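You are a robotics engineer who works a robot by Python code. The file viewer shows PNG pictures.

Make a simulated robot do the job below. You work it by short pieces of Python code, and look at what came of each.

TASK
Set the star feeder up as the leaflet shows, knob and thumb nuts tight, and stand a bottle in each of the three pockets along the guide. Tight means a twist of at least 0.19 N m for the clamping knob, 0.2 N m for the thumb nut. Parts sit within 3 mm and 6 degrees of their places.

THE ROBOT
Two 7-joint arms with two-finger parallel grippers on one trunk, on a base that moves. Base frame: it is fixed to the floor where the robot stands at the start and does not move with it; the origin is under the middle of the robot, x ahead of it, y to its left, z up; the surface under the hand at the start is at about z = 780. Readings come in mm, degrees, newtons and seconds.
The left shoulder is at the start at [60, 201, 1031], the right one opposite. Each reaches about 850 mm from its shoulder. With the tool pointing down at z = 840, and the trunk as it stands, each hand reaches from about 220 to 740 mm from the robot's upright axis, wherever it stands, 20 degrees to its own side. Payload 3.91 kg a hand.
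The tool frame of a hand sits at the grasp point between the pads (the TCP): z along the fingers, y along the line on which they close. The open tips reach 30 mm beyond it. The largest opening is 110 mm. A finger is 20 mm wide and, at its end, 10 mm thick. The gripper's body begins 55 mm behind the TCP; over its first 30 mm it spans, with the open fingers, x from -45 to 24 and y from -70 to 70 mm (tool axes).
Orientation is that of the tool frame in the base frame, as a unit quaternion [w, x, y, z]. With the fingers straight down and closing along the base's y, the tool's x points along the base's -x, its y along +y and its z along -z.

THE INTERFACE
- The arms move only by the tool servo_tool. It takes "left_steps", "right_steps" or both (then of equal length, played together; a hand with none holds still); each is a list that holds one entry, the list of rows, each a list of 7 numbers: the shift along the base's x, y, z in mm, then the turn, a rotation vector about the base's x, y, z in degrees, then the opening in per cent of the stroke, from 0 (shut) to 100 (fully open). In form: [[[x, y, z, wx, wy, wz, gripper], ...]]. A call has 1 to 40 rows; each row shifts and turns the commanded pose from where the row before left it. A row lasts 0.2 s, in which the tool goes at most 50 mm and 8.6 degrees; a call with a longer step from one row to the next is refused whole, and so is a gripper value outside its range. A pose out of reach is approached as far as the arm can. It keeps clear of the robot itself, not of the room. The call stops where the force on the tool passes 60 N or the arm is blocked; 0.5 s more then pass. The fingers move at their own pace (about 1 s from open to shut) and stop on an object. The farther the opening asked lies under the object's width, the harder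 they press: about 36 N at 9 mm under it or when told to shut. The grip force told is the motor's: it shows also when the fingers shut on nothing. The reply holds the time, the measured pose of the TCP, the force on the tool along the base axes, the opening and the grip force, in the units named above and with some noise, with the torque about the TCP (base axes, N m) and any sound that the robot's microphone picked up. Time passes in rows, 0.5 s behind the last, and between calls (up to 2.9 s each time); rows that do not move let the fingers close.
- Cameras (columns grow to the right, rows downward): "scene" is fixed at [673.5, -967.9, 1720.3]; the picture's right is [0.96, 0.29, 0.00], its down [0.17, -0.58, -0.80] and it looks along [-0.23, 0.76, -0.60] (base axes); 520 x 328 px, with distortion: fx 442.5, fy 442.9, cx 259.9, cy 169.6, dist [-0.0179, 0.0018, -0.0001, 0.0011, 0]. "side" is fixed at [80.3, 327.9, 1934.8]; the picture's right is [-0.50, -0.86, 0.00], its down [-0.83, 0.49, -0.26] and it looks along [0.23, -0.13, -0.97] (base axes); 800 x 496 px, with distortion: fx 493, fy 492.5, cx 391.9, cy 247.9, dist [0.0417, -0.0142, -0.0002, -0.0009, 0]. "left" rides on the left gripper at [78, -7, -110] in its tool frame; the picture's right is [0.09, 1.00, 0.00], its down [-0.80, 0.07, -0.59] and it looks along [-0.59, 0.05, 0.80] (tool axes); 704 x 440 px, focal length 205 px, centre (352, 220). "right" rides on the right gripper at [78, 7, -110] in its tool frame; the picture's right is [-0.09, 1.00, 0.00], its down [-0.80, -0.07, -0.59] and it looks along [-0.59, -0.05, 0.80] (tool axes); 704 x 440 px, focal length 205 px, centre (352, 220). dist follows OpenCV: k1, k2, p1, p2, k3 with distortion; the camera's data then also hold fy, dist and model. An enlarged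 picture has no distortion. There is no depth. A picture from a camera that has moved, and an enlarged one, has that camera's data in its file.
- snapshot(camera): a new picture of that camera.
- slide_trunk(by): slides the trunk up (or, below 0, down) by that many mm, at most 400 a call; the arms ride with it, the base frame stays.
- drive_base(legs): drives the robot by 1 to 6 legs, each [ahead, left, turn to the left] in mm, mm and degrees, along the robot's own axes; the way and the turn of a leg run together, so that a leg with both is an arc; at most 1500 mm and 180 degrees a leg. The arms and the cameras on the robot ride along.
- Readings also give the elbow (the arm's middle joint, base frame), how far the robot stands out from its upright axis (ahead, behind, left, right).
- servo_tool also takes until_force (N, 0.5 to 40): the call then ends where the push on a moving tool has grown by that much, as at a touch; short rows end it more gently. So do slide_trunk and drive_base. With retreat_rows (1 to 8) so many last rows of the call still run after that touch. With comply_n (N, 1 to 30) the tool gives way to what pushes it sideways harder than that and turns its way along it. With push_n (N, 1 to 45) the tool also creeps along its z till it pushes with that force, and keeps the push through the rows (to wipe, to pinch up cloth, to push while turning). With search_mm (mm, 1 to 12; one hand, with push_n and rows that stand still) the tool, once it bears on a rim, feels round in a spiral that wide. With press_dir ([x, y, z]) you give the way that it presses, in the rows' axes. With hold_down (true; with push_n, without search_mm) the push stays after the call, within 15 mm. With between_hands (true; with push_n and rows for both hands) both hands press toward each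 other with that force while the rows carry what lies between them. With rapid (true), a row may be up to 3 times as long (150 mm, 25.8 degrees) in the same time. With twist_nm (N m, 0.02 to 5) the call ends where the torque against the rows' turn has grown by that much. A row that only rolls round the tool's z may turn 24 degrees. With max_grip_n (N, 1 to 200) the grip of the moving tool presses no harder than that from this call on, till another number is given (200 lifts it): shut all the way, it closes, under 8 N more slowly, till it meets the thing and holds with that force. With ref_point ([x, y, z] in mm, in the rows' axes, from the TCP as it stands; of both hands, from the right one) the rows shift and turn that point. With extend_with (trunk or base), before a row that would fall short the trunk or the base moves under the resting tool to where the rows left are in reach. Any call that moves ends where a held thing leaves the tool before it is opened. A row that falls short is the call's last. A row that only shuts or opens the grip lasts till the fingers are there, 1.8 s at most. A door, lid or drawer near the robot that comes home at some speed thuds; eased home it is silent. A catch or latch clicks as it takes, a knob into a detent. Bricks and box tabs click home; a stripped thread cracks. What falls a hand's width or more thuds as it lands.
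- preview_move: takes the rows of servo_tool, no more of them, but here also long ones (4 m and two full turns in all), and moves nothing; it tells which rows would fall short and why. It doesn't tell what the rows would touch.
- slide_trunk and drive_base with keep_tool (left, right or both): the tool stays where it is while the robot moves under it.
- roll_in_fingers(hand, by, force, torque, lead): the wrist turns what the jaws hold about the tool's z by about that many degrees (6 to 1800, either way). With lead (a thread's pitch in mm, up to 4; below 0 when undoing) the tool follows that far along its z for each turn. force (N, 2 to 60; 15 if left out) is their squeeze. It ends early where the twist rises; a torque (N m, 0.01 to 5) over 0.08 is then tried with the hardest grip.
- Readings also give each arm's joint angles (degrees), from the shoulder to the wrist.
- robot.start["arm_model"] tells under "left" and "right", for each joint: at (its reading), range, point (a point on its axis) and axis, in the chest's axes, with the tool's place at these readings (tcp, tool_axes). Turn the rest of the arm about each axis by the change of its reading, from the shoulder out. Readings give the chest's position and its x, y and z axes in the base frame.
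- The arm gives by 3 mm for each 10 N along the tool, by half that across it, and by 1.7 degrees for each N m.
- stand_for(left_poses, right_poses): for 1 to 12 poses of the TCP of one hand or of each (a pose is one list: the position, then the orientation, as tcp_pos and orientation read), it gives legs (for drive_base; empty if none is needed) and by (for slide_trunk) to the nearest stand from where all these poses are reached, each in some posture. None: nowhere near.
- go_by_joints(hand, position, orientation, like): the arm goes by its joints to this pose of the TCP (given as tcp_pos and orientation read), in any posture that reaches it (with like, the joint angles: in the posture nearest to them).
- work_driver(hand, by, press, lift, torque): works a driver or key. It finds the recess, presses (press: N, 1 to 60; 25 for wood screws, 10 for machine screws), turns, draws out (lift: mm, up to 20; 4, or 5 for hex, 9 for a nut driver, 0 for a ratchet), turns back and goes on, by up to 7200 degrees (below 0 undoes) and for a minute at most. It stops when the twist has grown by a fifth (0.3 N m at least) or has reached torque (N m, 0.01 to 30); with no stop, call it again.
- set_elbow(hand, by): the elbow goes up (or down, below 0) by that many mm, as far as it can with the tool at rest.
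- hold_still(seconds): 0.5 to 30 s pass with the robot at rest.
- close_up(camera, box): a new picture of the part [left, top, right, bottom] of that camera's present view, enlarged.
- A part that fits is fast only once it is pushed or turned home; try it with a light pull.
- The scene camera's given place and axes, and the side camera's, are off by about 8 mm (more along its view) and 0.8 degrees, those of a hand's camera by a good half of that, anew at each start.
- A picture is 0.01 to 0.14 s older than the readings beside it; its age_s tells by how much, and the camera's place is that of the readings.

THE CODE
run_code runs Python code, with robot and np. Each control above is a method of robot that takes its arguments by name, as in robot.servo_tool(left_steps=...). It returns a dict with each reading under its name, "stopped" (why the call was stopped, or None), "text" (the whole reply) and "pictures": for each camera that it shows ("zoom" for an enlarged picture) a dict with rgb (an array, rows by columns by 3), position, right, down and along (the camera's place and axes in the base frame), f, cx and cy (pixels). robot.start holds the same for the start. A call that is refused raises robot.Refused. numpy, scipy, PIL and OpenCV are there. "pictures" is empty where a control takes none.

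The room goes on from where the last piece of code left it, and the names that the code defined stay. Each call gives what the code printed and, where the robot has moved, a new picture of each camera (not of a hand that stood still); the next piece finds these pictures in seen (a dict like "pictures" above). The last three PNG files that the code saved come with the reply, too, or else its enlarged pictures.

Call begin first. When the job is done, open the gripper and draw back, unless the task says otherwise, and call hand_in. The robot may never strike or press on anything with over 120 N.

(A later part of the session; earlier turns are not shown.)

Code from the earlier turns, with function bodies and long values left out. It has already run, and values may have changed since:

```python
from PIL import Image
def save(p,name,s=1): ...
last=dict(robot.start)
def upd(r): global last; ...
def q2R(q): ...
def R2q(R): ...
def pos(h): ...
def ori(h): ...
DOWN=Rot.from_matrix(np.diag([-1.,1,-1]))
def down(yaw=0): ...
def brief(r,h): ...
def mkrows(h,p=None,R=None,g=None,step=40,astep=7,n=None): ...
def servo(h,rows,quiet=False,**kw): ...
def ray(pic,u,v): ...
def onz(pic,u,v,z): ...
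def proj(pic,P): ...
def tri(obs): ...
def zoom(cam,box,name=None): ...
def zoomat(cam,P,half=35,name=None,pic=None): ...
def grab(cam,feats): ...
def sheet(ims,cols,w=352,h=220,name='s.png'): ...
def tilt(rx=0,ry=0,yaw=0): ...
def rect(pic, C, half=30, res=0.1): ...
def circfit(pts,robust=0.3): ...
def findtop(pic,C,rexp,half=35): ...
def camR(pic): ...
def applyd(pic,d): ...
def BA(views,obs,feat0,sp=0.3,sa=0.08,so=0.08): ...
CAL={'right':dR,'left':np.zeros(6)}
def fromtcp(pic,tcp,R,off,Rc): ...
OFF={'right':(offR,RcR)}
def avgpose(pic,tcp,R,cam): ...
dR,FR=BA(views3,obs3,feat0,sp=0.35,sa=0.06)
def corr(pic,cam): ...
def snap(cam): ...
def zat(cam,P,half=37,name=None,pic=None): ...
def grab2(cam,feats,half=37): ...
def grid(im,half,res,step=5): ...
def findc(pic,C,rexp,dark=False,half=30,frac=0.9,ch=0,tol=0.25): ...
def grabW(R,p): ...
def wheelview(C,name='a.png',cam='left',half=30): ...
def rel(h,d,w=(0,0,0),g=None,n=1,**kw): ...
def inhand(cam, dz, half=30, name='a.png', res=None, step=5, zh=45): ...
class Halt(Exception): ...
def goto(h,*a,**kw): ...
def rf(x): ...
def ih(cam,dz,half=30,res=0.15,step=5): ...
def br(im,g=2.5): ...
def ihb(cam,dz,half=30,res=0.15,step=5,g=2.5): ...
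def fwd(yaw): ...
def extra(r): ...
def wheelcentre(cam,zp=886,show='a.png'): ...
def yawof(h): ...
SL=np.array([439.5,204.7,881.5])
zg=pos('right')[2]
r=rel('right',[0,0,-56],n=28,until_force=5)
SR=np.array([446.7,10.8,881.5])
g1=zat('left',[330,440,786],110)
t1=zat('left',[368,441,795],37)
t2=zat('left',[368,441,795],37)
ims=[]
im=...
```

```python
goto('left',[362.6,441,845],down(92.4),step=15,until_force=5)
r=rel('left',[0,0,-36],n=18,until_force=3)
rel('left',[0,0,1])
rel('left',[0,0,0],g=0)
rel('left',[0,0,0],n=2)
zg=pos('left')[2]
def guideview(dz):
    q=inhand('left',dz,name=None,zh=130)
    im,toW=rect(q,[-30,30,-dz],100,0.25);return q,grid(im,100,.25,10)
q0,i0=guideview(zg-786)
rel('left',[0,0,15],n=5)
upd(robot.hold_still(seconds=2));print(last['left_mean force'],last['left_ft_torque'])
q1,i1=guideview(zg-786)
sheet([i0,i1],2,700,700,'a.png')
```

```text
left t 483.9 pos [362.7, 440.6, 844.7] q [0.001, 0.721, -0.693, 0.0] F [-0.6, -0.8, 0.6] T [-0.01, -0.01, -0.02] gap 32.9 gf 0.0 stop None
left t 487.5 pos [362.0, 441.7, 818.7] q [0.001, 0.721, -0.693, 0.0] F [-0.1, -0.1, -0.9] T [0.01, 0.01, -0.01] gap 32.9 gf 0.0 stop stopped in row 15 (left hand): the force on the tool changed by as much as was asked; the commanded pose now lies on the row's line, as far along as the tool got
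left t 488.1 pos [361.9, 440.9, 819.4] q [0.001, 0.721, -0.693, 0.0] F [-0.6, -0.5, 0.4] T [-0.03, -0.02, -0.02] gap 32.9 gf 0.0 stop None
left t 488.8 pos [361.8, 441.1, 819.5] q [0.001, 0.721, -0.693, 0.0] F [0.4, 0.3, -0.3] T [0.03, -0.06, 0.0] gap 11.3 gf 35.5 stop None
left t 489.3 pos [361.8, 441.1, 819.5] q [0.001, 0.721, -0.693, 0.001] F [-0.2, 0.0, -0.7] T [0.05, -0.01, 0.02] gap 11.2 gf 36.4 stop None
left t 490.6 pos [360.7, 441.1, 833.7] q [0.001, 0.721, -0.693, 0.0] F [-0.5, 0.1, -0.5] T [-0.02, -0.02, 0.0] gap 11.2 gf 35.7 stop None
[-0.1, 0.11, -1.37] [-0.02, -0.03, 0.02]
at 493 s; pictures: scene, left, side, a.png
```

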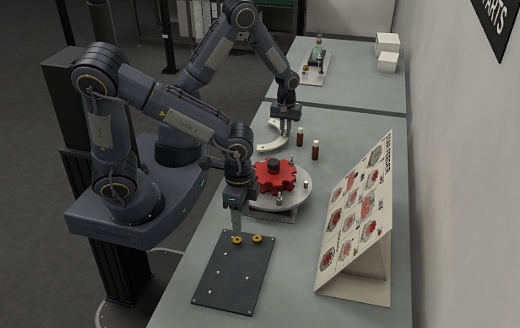

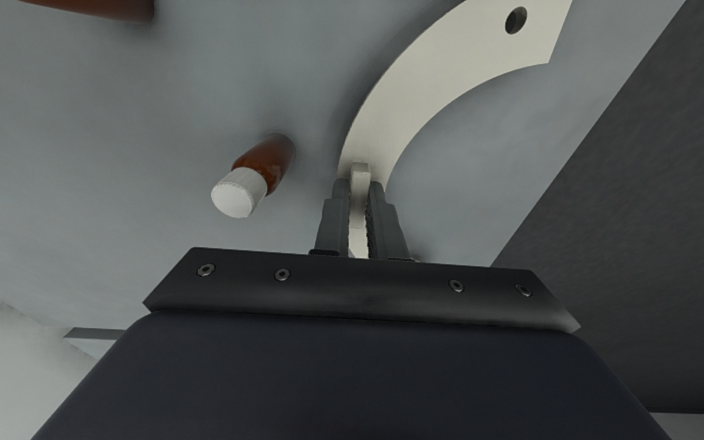

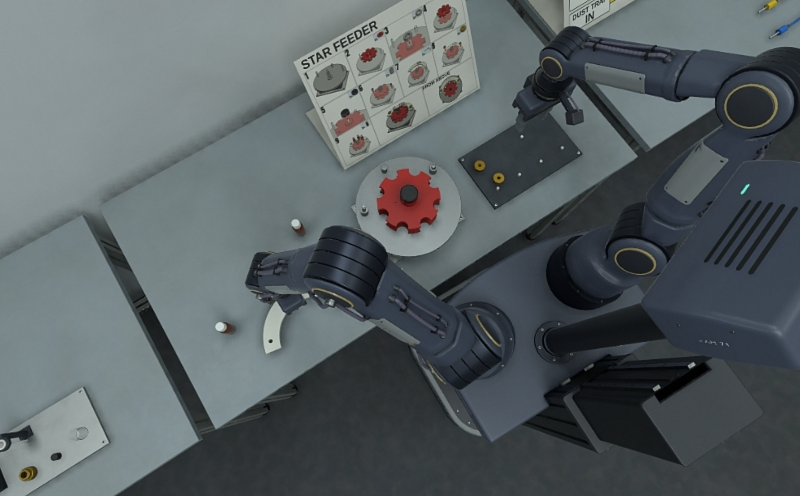

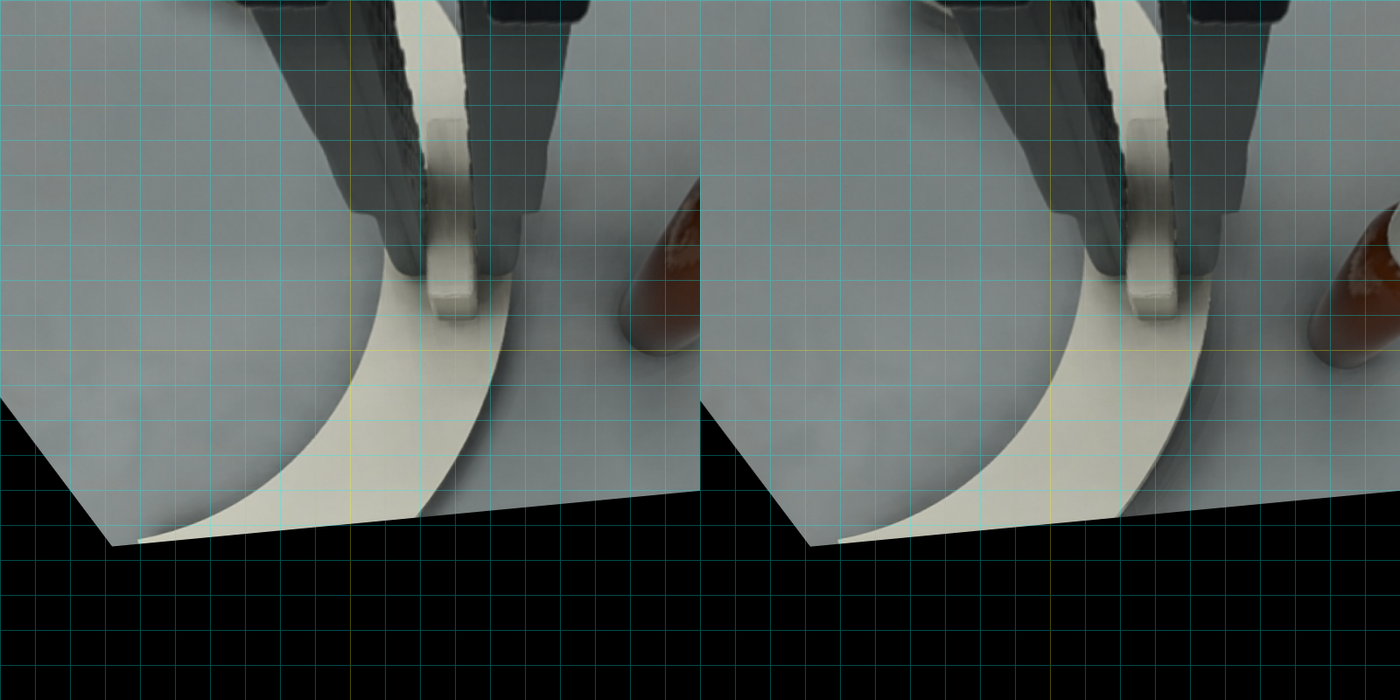

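```python
def toolpic(cam,p):
    off,Rc=OFF[cam];q=dict(p);q['position']=DOWN.apply(off);q['right'],q['down'],q['along']=(DOWN*Rc).as_matrix().T
    return applyd(q,CAL[cam])
def tz(cam,Pt,zh=37):
    # Pt = (fwd,left,-depth) in the hand's own frame
    raw=robot.snapshot(camera=cam)['pictures'][cam]
    p=zoomat(cam,Pt,zh,pic=toolpic(cam,raw));return toolpic(cam,p)
H0=np.array([-97,64.8,-(zg-788)])
q=tz('left',H0);res,im0=findc(q,H0,4.8,dark=True,half=15);print(res)
goto('left',[365,441,900],step=15)
goto('left',[400,420,975],step=15)
goto('left',[500,300,975],step=15)
G=np.array([507.9,110.1]);GY=92.1
goto('left',[G[0],G[1],975],down(GY),step=15)
goto('left',[G[0],G[1],935],down(GY),step=10,until_force=4)
upd(robot.hold_still(seconds=0.6));print(pos('left'),yawof('left'))
q=tz('left',H0);res,im1=findc(q,H0,4.8,dark=True,half=15);print(res)
im2,_=rect(q,[H0[0],H0[1],-(pos('left')[2]-881.5)],15,0.05)
sheet([grid(rect(q,H0,15,0.05)[0],15,.05,1),grid(im2,15,.05,1)],2,600,600,'a.png')
zoom('scene',[235,130,335,220],'b.png');
```

```text
(array([-97.3540175 ,  63.78241647, -31.5       ]), np.float64(4.745393960835854), np.float64(0.03650859213739238))
left t 494.0 pos [367.9, 441.2, 899.3] q [0.001, 0.721, -0.693, 0.0] F [-0.5, 0.2, -1.3] T [0.01, -0.05, -0.02] gap 11.2 gf 36.6 stop None
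left t 495.7 pos [399.2, 419.7, 976.2] q [0.0, 0.721, -0.693, 0.0] F [-0.5, 0.2, -1.1] T [0.0, -0.02, -0.02] gap 11.2 gf 36.2 stop None
left t 498.4 pos [500.8, 299.2, 975.3] q [0.0, 0.721, -0.693, 0.0] F [0.2, -0.5, -1.2] T [0.03, -0.04, -0.03] gap 11.2 gf 35.9 stop None
left t 502.1 pos [507.4, 113.1, 974.5] q [0.0, 0.719, -0.695, 0.0] F [0.6, -0.4, -0.2] T [-0.01, -0.01, 0.0] gap 11.2 gf 35.8 stop None
left t 504.2 pos [506.7, 108.2, 934.5] q [0.0, 0.719, -0.695, 0.0] F [0.4, -0.1, -1.6] T [0.03, 0.0, 0.03] gap 11.2 gf 36.2 stop None
[506.6 108.6 934.4] 91.94479021468092
(array([-97.39194717,  63.82688756, -31.5       ]), np.float64(4.707484772607377), np.float64(1.540632417016253))
at 505 s; pictures: scene, left, side, a.png, b.png
```

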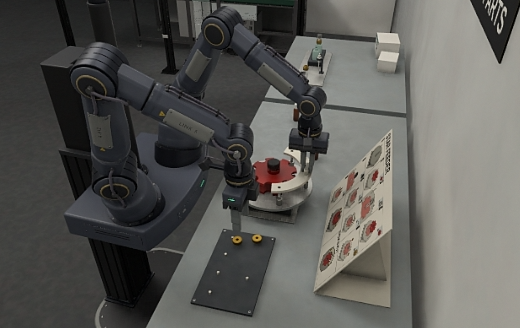

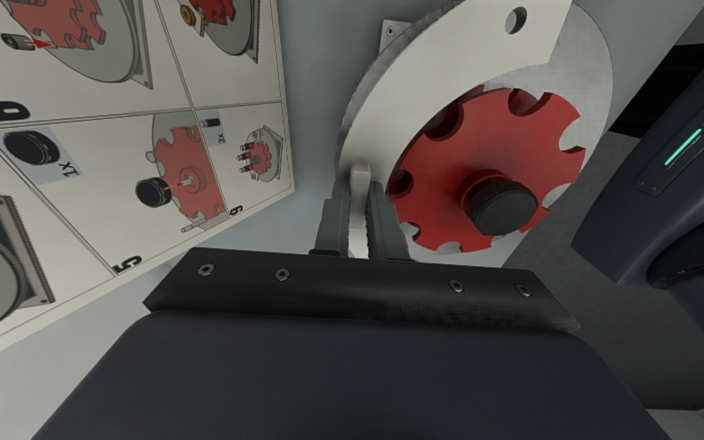

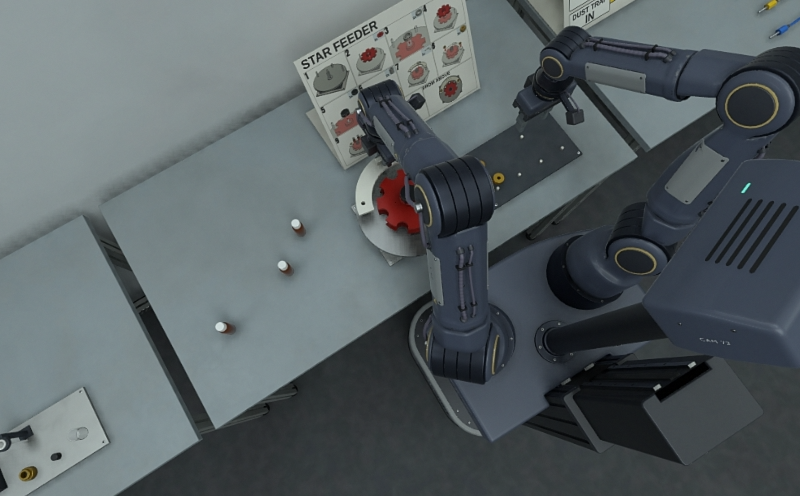

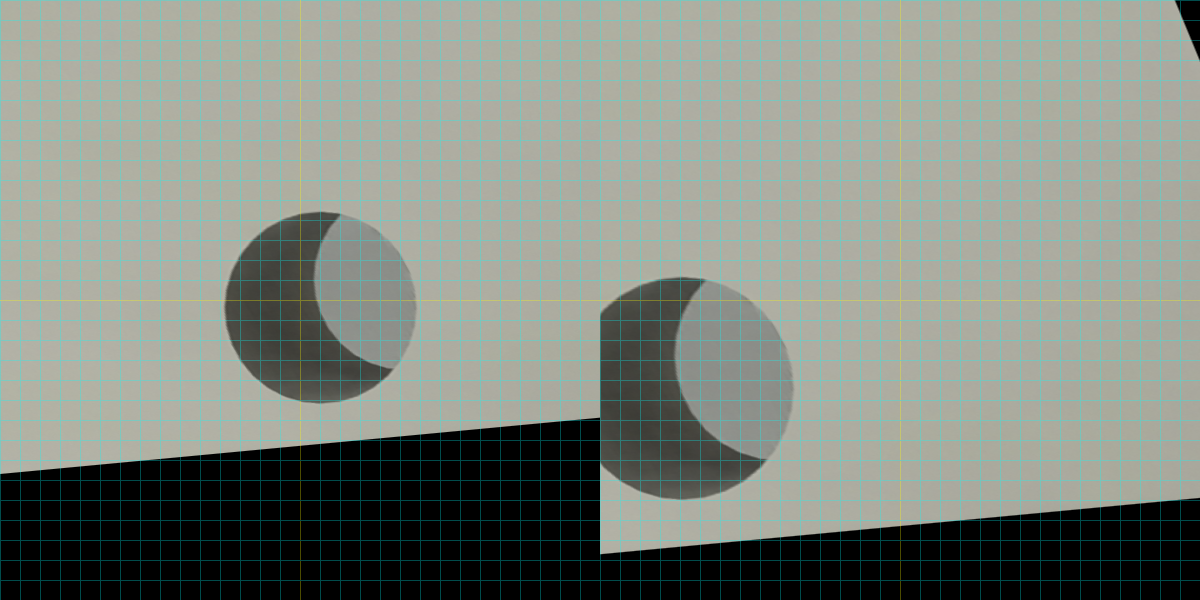

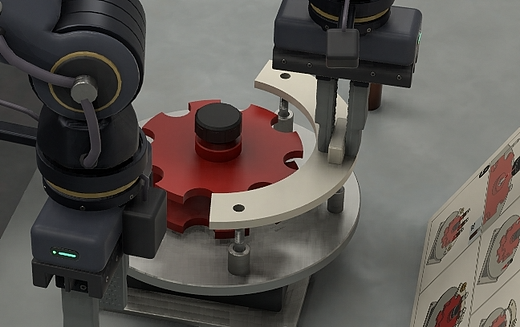

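```python
r=rel('left',[0.6,1.0,-11.5],n=6,until_force=3)
upd(robot.hold_still(seconds=0.6));print(pos('left'),yawof('left'))
def holecheck():
    q=tz('left',H0)
    c=[-97.4,63.8,-(pos('left')[2]-881.5)]
    im2,_=rect(q,c,10,0.04)
    Image.fromarray(grid(im2,10,.04,1)).save('a.png')
    a=zoom('scene',[265,178,295,208]);b=zoom('scene',[277,143,307,173])
    sheet([a['rgb'],b['rgb']],2,780,492,'b.png')
    return a,b
a,b=holecheck()
```

```text
left t 506.4 pos [508.5, 111.2, 923.5] q [0.0, 0.719, -0.695, 0.0] F [0.1, 0.0, -1.3] T [-0.04, -0.01, 0.03] gap 11.2 gf 35.8 stop None
[508.5 111.2 923.6] 91.94479021468092
at 507 s; pictures: scene, left, side, a.png, b.png
```

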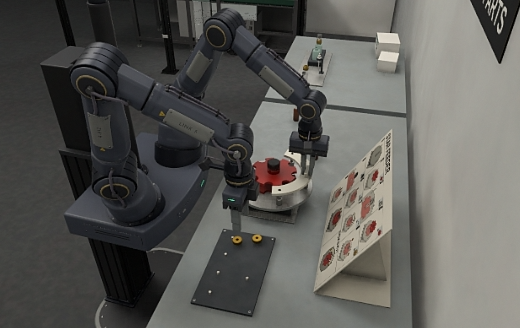

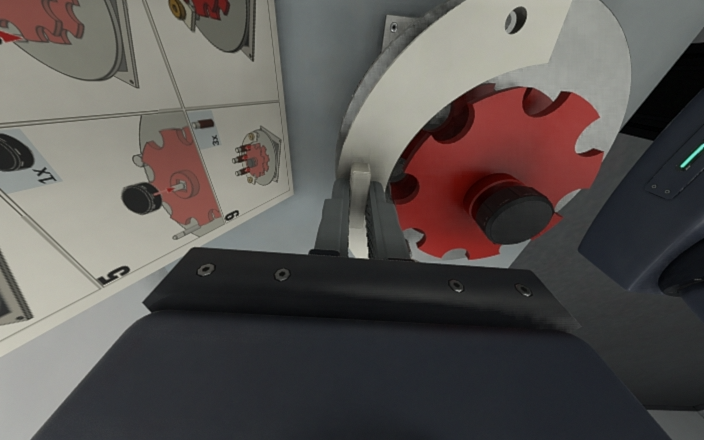

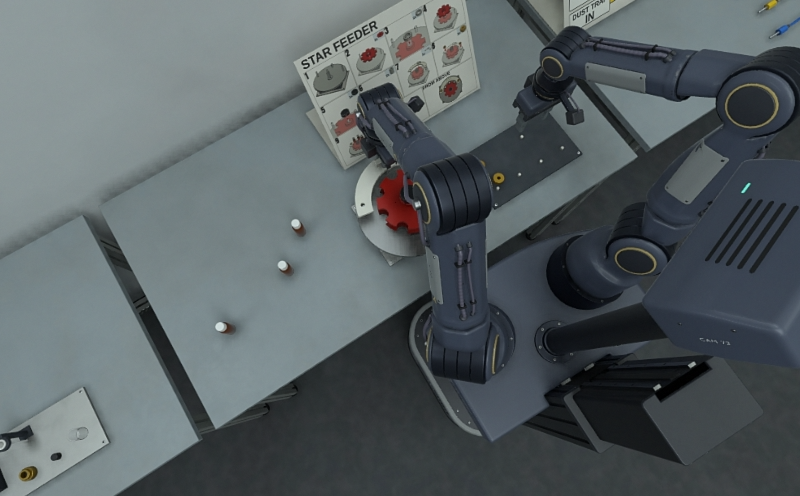

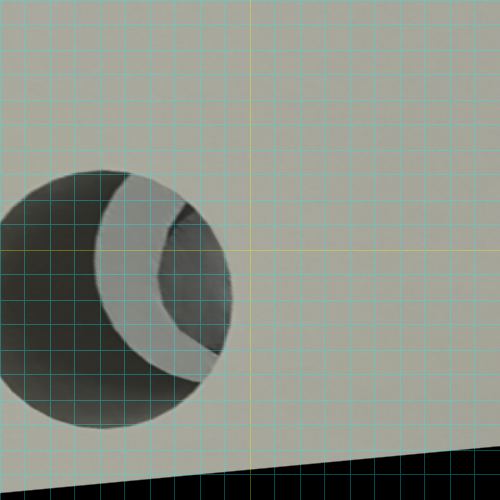

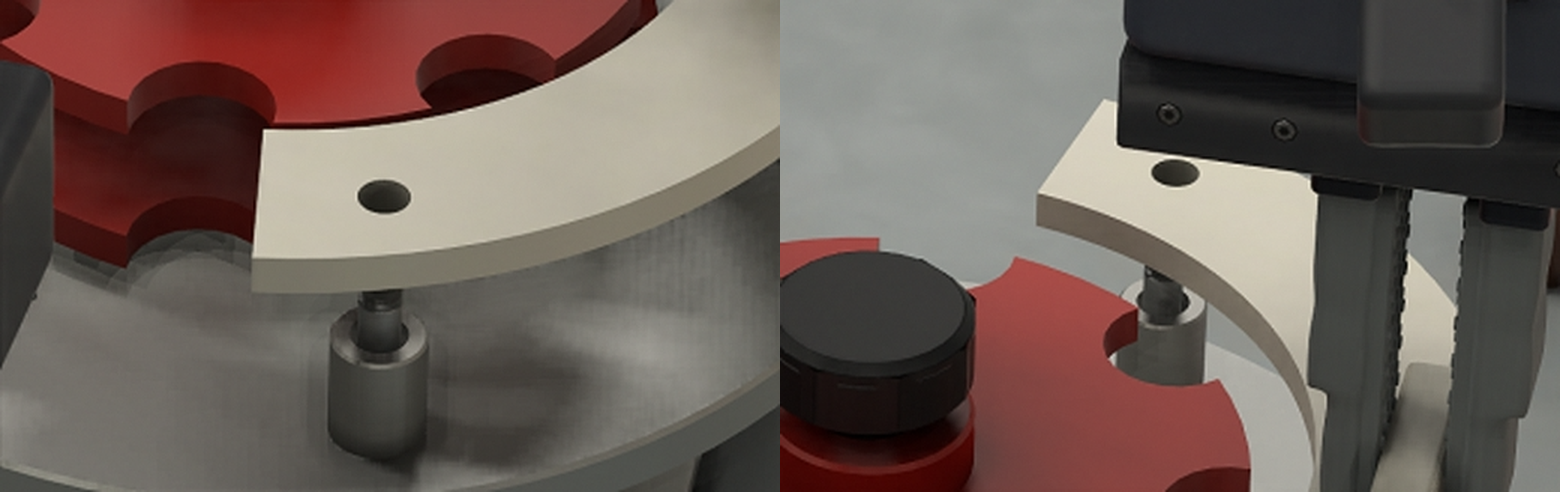

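```python
def sideoff(pic,stud_uv,stud_z,hole_uv,hole_z,S):
    s=pic['rgb'].shape[1]/780
    out=[]
    for (u,v),zz in((stud_uv,stud_z),(hole_uv,hole_z)):
        o,d=ray(pic,u*s,v*s)
        n=np.array([d[1],-d[0]]);n/=np.linalg.norm(n)
        out.append((o[:2]-S[:2])@n)
    return out[1]-out[0],n
print(sideoff(a,(380.5,320),866,(384,197),892,SR))
print(sideoff(b,(1162.5-780,290),866,(1175-780,173),892,SL))
```

```text
(np.float64(-0.14185715073364236), array([0.97301463, 0.23074343]))
(np.float64(1.2559029072183705), array([0.97974815, 0.20023379]))
at 507 s; pictures: none, as the robot has not moved
```

```python
rel('left',[-0.35,-0.5,0],w=[0,0,0.43])
r=rel('left',[0,0,-27],n=18,until_force=5)
upd(robot.hold_still(seconds=0.6));print(pos('left'),yawof('left'),last['left_mean force'])
a,b=holecheck()
```

```text
left t 507.4 pos [508.3, 109.8, 924.2] q [0.0, 0.722, -0.692, -0.001] F [-0.4, -0.8, -0.6] T [-0.03, -0.03, 0.0] gap 11.2 gf 36.1 stop None
left t 511.6 pos [506.2, 109.3, 901.3] q [0.0, 0.722, -0.692, -0.001] F [0.0, 0.7, -0.1] T [-0.05, -0.01, -0.01] gap 11.2 gf 36.0 stop stopped in row 18 (left hand): the force on the tool changed by as much as was asked; the commanded pose now lies on the row's line, as far along as the tool got
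[506.2 109.3 901.3] 92.43079926513892 [0.16, 0.19, -0.72]
at 512 s; pictures: scene, left, side, a.png, b.png
```

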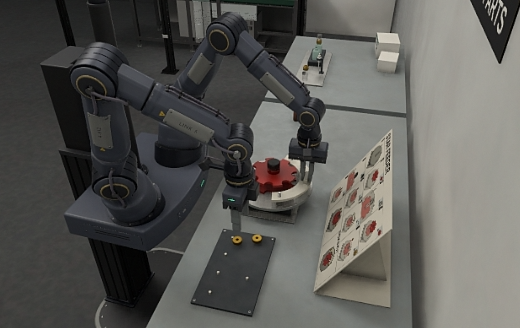

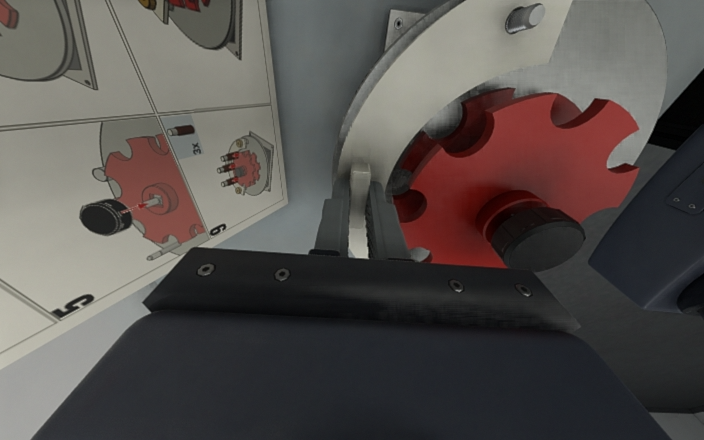

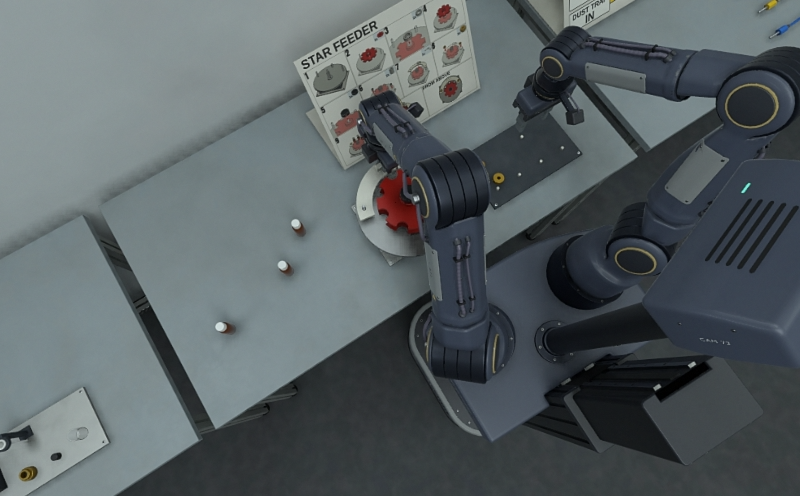

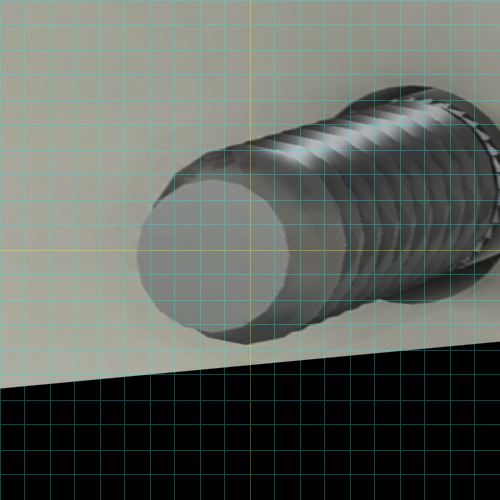

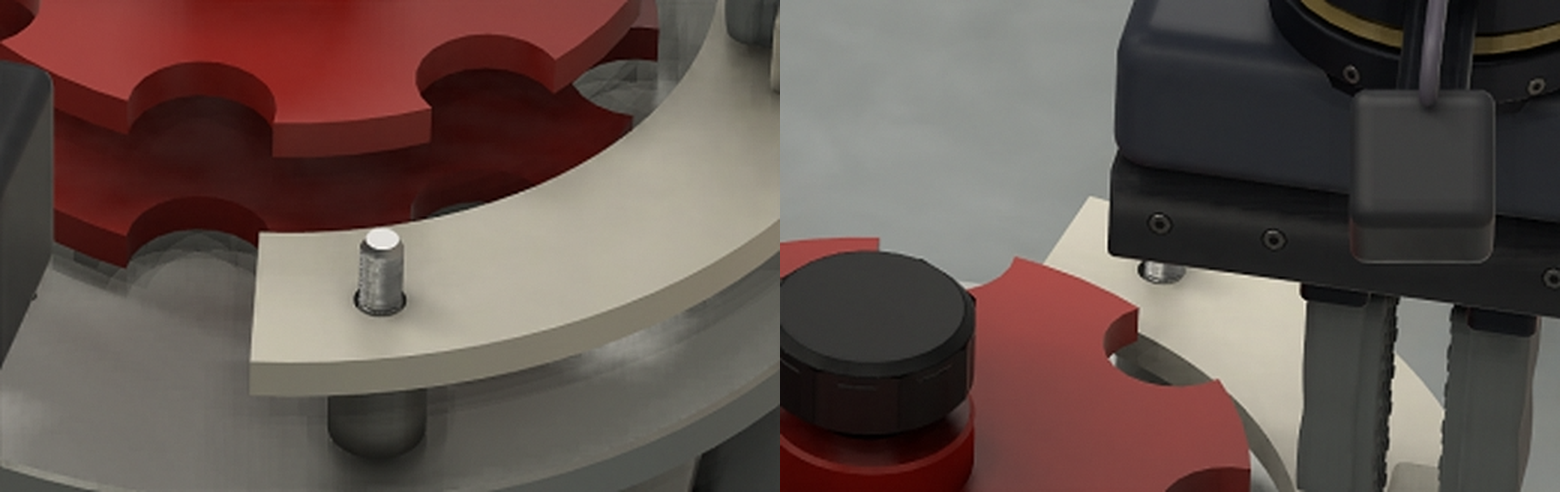

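```python
rel('left',[0,0,0],g=28)
rel('left',[0,0,85],n=6)
goto('left',[440,450,1000],down(0),g=40)
NB=FR['nutB'];NA=FR['nutA']
goto('right',[NB[0],NB[1],900],down(0),g=40)
goto('right',[NB[0],NB[1],850],down(0),step=15)
upd(robot.hold_still(seconds=0.6));print(pos('right'))
ims=[ihb('right',pos('right')[2]-804,20,0.1,2,1.2)];sheet(ims,1,400,400,'a.png')
zoom('scene',[240,140,330,215],'b.png');
```

```text
left t 512.9 pos [507.2, 109.3, 901.6] q [0.0, 0.722, -0.692, -0.001] F [-0.2, 0.4, 0.2] T [0.0, -0.01, -0.02] gap 31.0 gf 0.1 stop None
left t 514.5 pos [505.9, 110.4, 987.7] q [0.0, 0.722, -0.692, -0.001] F [0.5, -0.2, -0.4] T [0.02, 0.0, 0.02] gap 31.0 gf 0.2 stop None
left t 518.3 pos [441.4, 449.3, 1001.0] q [-0.001, -0.003, 1.0, -0.003] F [1.1, -0.1, -0.1] T [-0.03, 0.01, -0.04] gap 44.3 gf 0.0 stop None
right t 519.7 pos [413.2, -107.6, 900.5] q [-0.002, 0.001, 1.0, -0.001] F [-0.2, 0.5, -0.7] T [0.0, 0.0, 0.01] gap 44.4 gf 0.0 stop None
right t 520.9 pos [414.1, -109.4, 849.9] q [0.001, 0.0, 1.0, 0.0] F [-0.5, -0.6, 0.9] T [0.0, -0.02, -0.01] gap 44.4 gf 0.0 stop None
[ 414.2 -109.2  850.3]
at 522 s; pictures: scene, right, left, side, a.png, b.png
```

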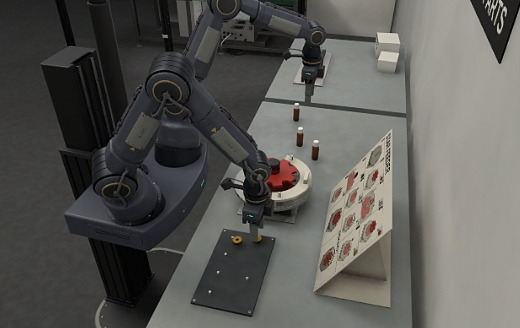

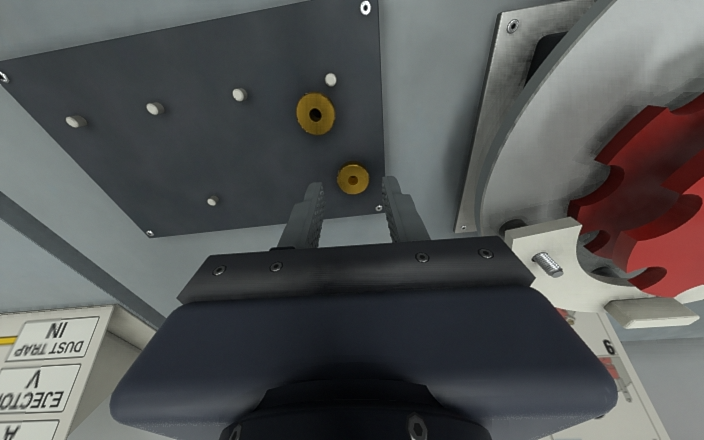

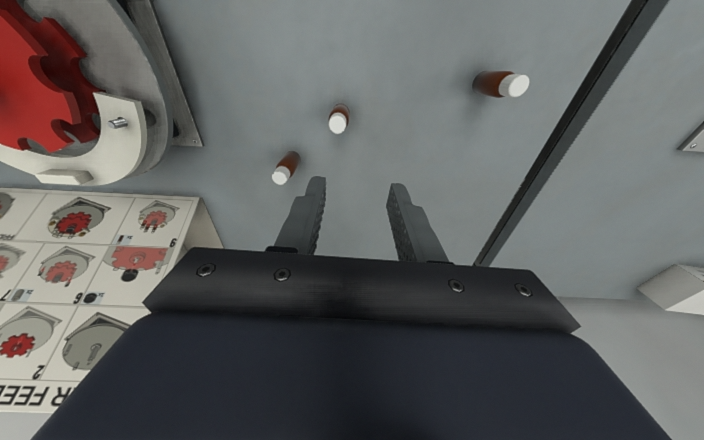

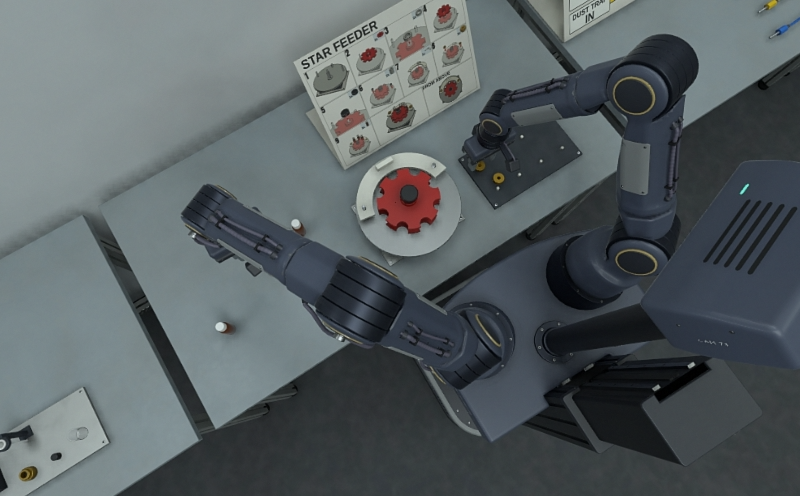

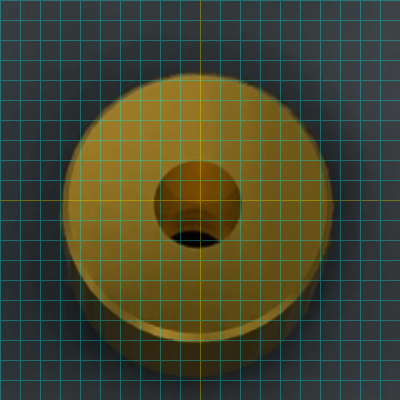

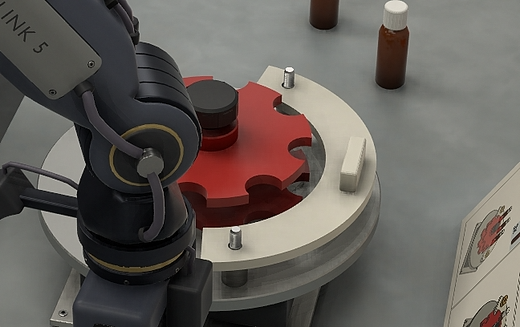

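```python
r=rel('right',[-0.3,0.3,-29.5],n=10,until_force=3)
assert not r['stopped']
rel('right',[0,0,0],g=0,max_grip_n=20)
rel('right',[0,0,0],n=3)
zg=pos('right')[2]
ims=[ihb('right',zg-804,20,0.1,2,1.3)]
rel('right',[0,0,25],n=5)
upd(robot.hold_still(seconds=2));print(last['right_mean force'],last['right_finger_gap'])
ims.append(ihb('right',zg-804,20,0.1,2,1.3))
sheet(ims,2,400,400,'a.png')
zoom('scene',[228,212,278,252],'b.png');
```

```text
right t 523.9 pos [414.5, -107.9, 821.4] q [0.002, 0.0, 1.0, 0.001] F [-0.5, -0.5, -0.5] T [0.0, -0.01, 0.05] gap 44.4 gf 0.1 stop None
right t 525.4 pos [414.0, -107.6, 821.3] q [0.004, 0.0, 1.0, 0.001] F [-0.3, -1.1, 1.3] T [0.03, 0.02, 0.0] gap 26.1 gf 17.3 stop None
right t 526.1 pos [414.0, -107.6, 821.3] q [0.004, 0.0, 1.0, 0.001] F [0.1, -0.2, 1.9] T [-0.02, 0.02, 0.03] gap 26.1 gf 17.4 stop None
right t 527.7 pos [413.8, -109.1, 845.6] q [0.004, 0.0, 1.0, 0.001] F [0.5, -1.1, -0.7] T [0.01, -0.02, -0.02] gap 26.1 gf 17.5 stop None
[-0.09, -0.01, -0.58] 26.1
at 530 s; pictures: scene, right, side, a.png, b.png
```

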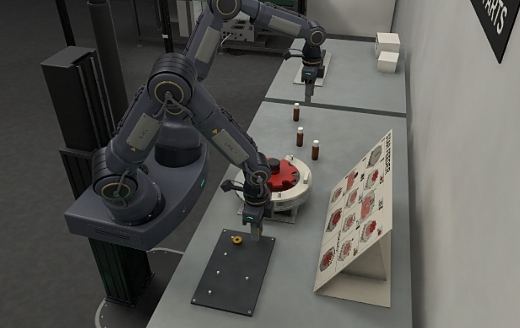

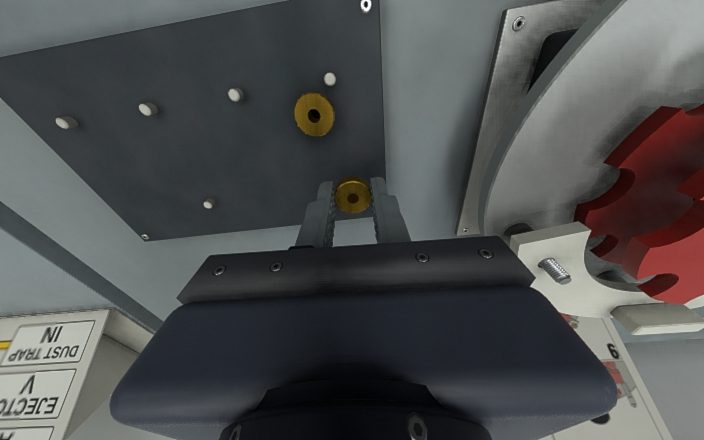

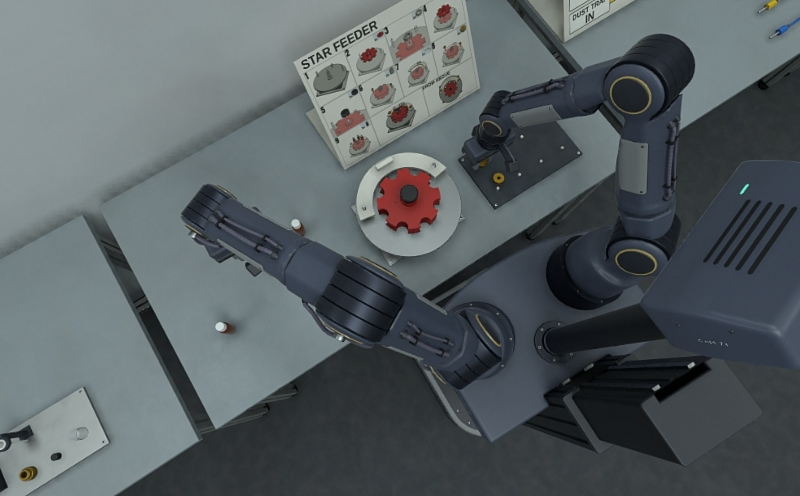

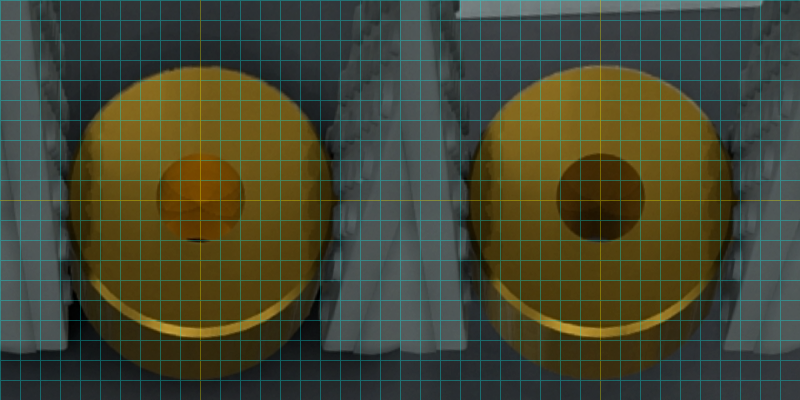

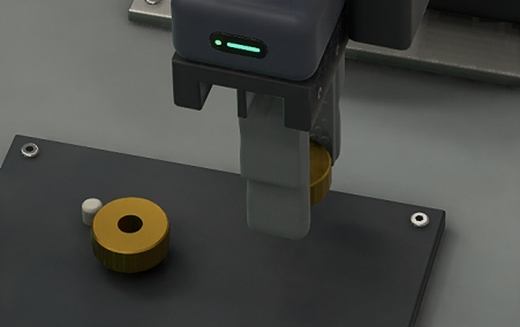

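```python
goto('right',[420,-105,965],down(20),step=15)
goto('right',[470,60,965],down(90),step=15)
goto('right',[SL[0],SL[1],960],down(135),step=15)
goto('right',[SL[0],SL[1],945],down(135),step=10)
extra(last)
upd(robot.hold_still(seconds=0.6));print(pos('right'),last['right_joint angles'])
ims=[ihb('right',zg-804,20,0.1,2,1.3),ihb('right',pos('right')[2]-882.5,10,0.05,1,1.2),ihb('right',pos('right')[2]-870,10,0.05,1,1.0)]
sheet(ims,3,400,400,'a.png')
```

```text
right t 531.7 pos [420.3, -104.6, 964.4] q [-0.001, -0.175, 0.985, -0.001] F [-0.2, 0.3, -0.6] T [0.03, -0.04, -0.03] gap 26.1 gf 17.3 stop None
right t 534.6 pos [470.2, 59.7, 965.7] q [0.0, -0.706, 0.708, -0.002] F [0.5, -0.7, -1.4] T [0.0, -0.03, 0.0] gap 26.1 gf 17.9 stop None
right t 537.1 pos [438.0, 205.5, 959.3] q [0.001, 0.925, -0.379, -0.002] F [-0.4, 0.0, -0.3] T [0.01, 0.0, -0.01] gap 26.1 gf 17.4 stop None
right t 537.9 pos [439.9, 203.5, 944.6] q [-0.001, 0.922, -0.386, 0.001] F [-0.2, 0.0, 0.4] T [0.02, -0.02, 0.01] gap 26.1 gf 17.8 stop None
["right joints allow a turn about the tool's z of: [280.0, -110.0]"]
[439.8 203.7 944.9] [-39.3, 65.6, 18.8, 59.1, -31.1, 75.5, -72.0]
at 539 s; pictures: scene, right, side, a.png
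```

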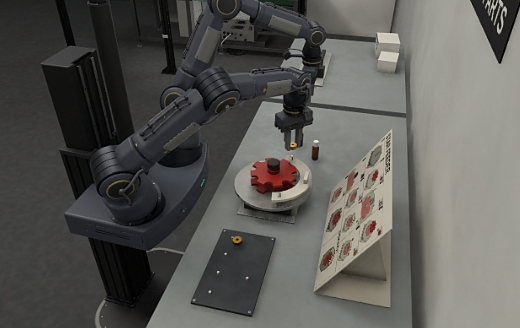

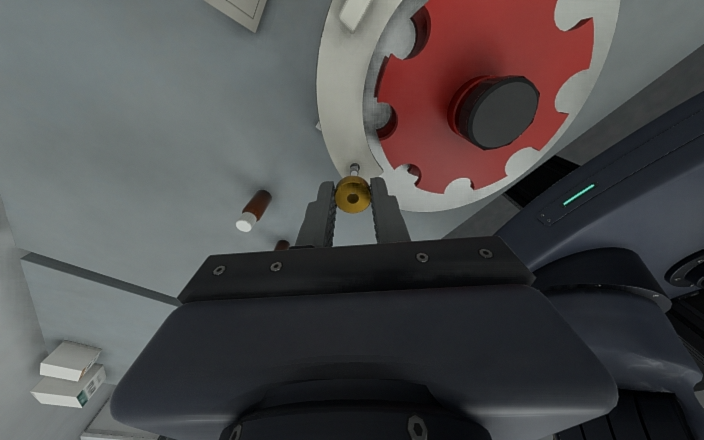

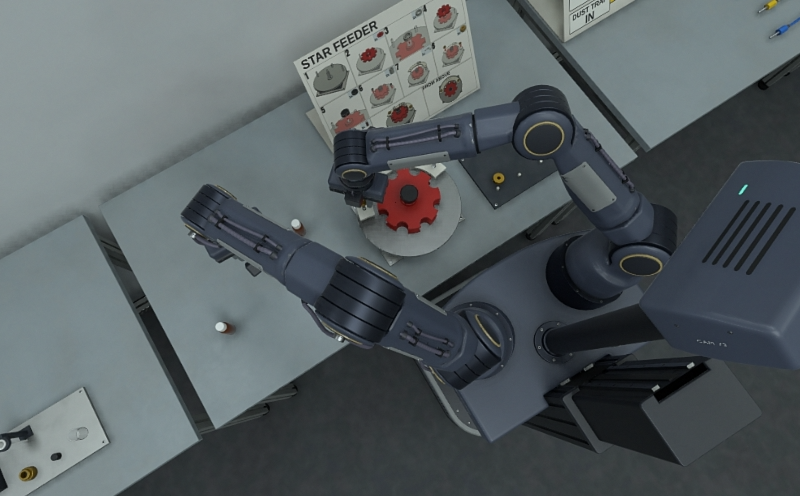

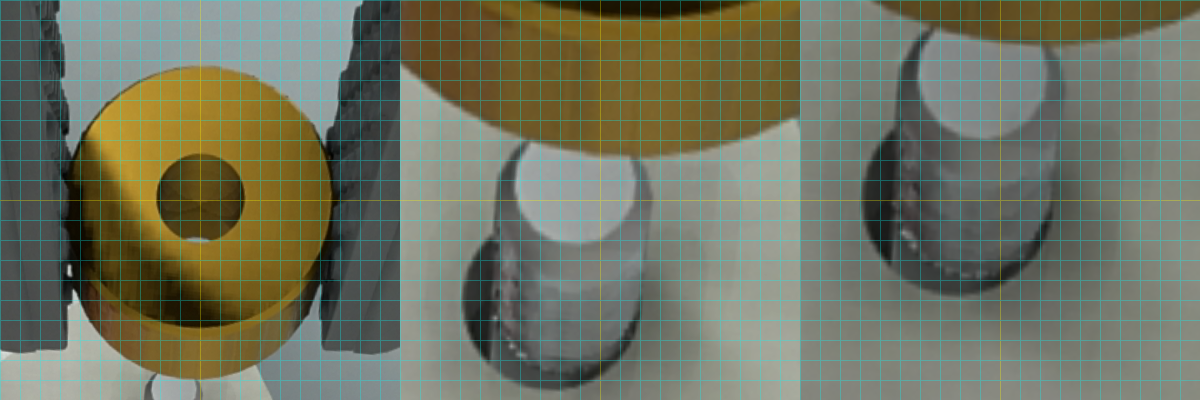

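```python
rel('right',[-1.2,-0.5,-22],n=5)
r=rel('right',[0,0,-20],n=20,until_force=4)
upd(robot.hold_still(seconds=0.6));print(last['right_mean force'],pos('right'))
ims=[ihb('right',zg-804,20,0.1,2,1.3)];sheet(ims,1,400,400,'a.png')
zoom('scene',[270,135,320,175],'b.png');
```

```text
right t 539.8 pos [439.3, 203.9, 923.5] q [0.001, 0.923, -0.384, 0.0] F [0.0, 0.2, -0.4] T [-0.01, 0.0, -0.04] gap 26.1 gf 17.9 stop None
right t 543.7 pos [438.8, 205.1, 908.6] q [0.001, 0.923, -0.384, 0.0] F [-0.8, 1.2, -0.9] T [-0.04, 0.05, 0.04] gap 26.1 gf 17.6 stop stopped in row 17 (right hand): the force on the tool changed by as much as was asked; the commanded pose now lies on the row's line, as far along as the tool got
[-1.01, 1.59, -0.33] [438.8 205.  908.6]
at 544 s; pictures: scene, right, side, a.png, b.png
```

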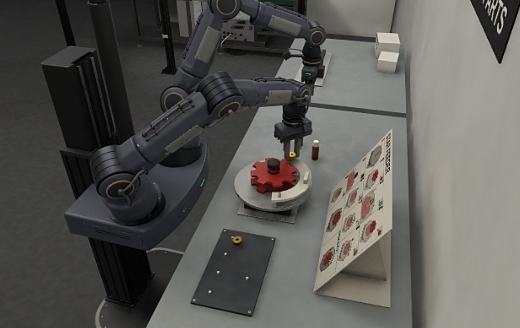

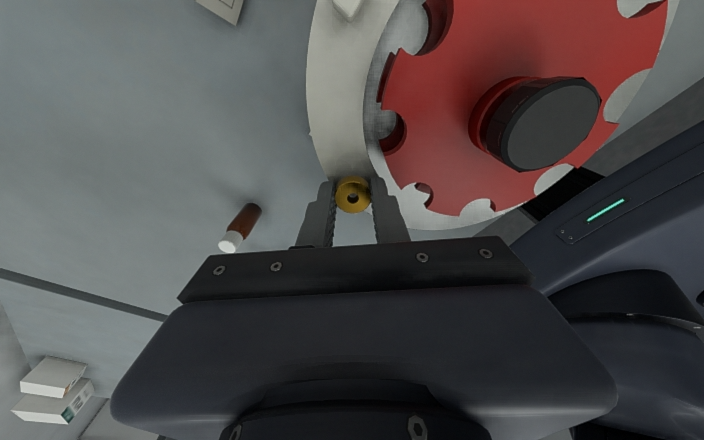

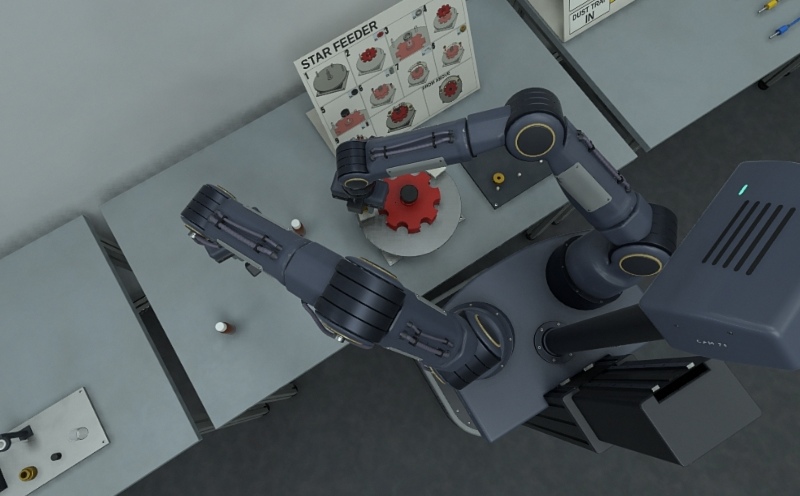

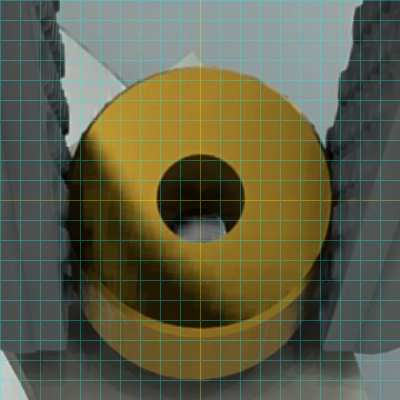

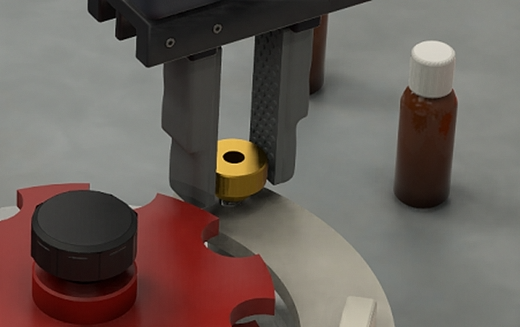

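```python
rel('right',[-0.15,0.25,0])
for k in range(2):
    r=rel('right',[0,0,0],w=[0,0,-100],n=10,push_n=4,twist_nm=0.15)
    if r['stopped']: break
upd(robot.hold_still(seconds=0.6));print(last['right_mean force'],pos('right'),yawof('right'),last['right_joint angles'])
ims=[ihb('right',zg-804,20,0.1,2,1.3)];sheet(ims,1,400,400,'a.png')
zoom('scene',[270,135,320,175],'b.png');
```

```text
right t 545.0 pos [438.8, 205.1, 908.6] q [0.002, 0.923, -0.384, 0.0] F [-0.7, -1.2, -0.8] T [-0.03, 0.04, 0.04] gap 26.1 gf 16.9 stop None
right t 547.6 pos [439.7, 203.7, 906.9] q [0.0, -0.298, 0.954, -0.002] F [2.2, -3.2, 1.6] T [-0.15, -0.08, 0.05] gap 26.1 gf 17.1 stop None
right t 550.1 pos [438.0, 202.4, 906.3] q [0.001, 0.541, 0.841, -0.001] F [-0.5, -6.6, 2.7] T [-0.14, 0.06, 0.03] gap 26.1 gf 18.3 stop None
[-0.55, -7.09, 2.23] [438.  202.4 906.3] -65.60115463750601 [-58.4, 69.0, -23.1, 61.6, 8.3, 66.5, 108.1]
at 551 s; pictures: scene, right, side, a.png, b.png
```

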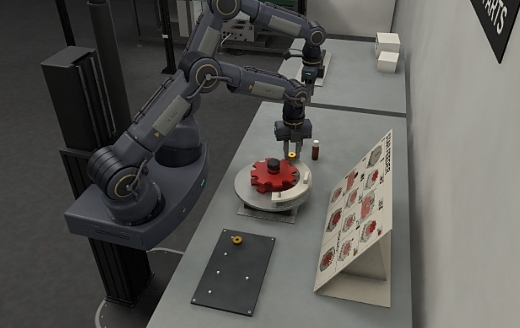

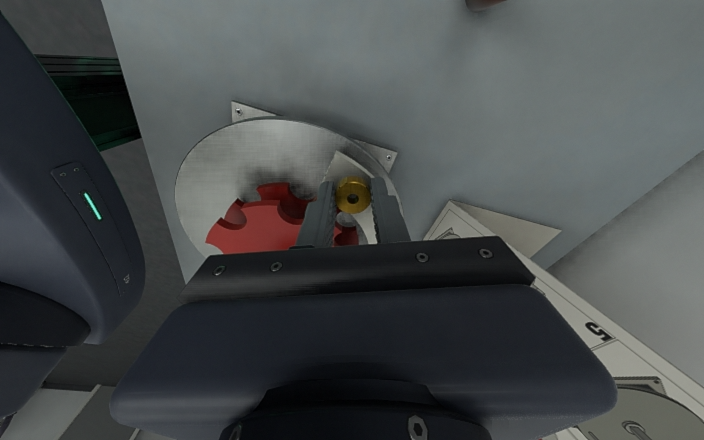

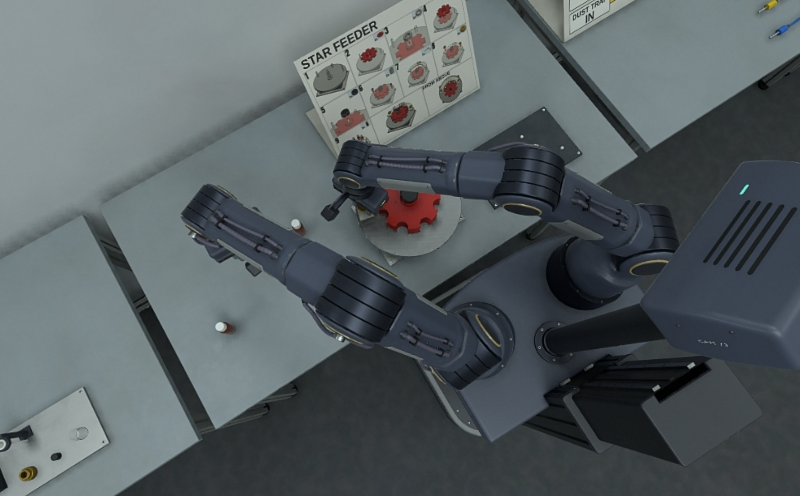

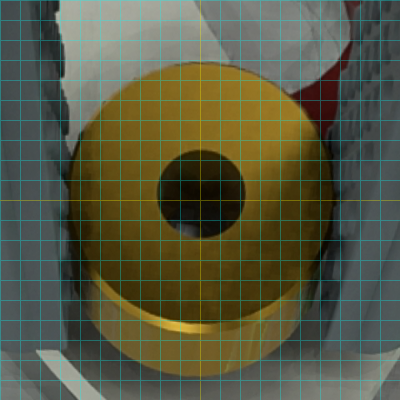

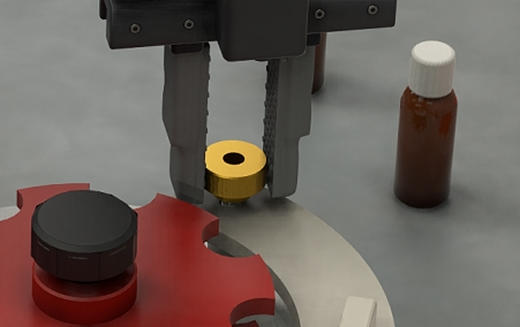

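```python
def stroke(h,ang=200,zmin=904.5,gopen=31,tw=0.12,gf=20):
    rel(h,[0,0,0],g=gopen,quiet=True)
    dz=max(0,zmin+0.7-pos(h)[2]); dz=min(dz,1.5)
    rel(h,[0,0,dz],w=[0,0,ang],n=int(np.ceil(ang/20)),quiet=True)
    rel(h,[0,0,0],g=0,max_grip_n=gf,quiet=True)
    rel(h,[0,0,0],n=2,quiet=True)
    f0=last[h+'_contact_force']
    r=rel(h,[0,0,-1.25*ang/360],w=[0,0,-ang],n=int(np.ceil(ang/10)),twist_nm=tw,quiet=True)
    print('stroke',r['time'],r[h+'_tcp_pos'],round(yawof(h),1),'F0',f0,'F',r[h+'_contact_force'],'T',r[h+'_ft_torque'],r[h+'_finger_gap'],r['stopped'],[l for l in r['text'].split('\n') if 'sound' in l])
    return r
rel('right',[0,-0.6,0])
for k in range(3):
    r=stroke('right')
    if r['stopped']: break
zoom('scene',[270,135,320,175],'b.png');
```

```text
right t 551.0 pos [438.0, 202.4, 906.3] q [0.002, 0.542, 0.841, 0.0] F [-0.3, -4.5, 1.6] T [-0.18, 0.1, 0.01] gap 26.1 gf 18.0 stop None
stroke 560.9 [439.7, 201.7, 905.3] -65.5 F0 [-1.1, -3.6, 0.6] F [0.1, -5.6, 0.4] T [-0.17, -0.01, 0.01] 26.0 None []
stroke 571.0 [439.2, 203.9, 904.5] -65.5 F0 [-1.0, 1.0, 0.4] F [1.2, -2.4, 0.7] T [0.01, -0.03, 0.05] 26.1 None []
stroke 580.3 [439.5, 202.6, 903.3] -65.5 F0 [-1.3, 1.1, 0.9] F [1.5, -2.1, -0.8] T [0.03, -0.04, 0.01] 26.0 None []
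at 580 s; pictures: scene, side, b.png
```

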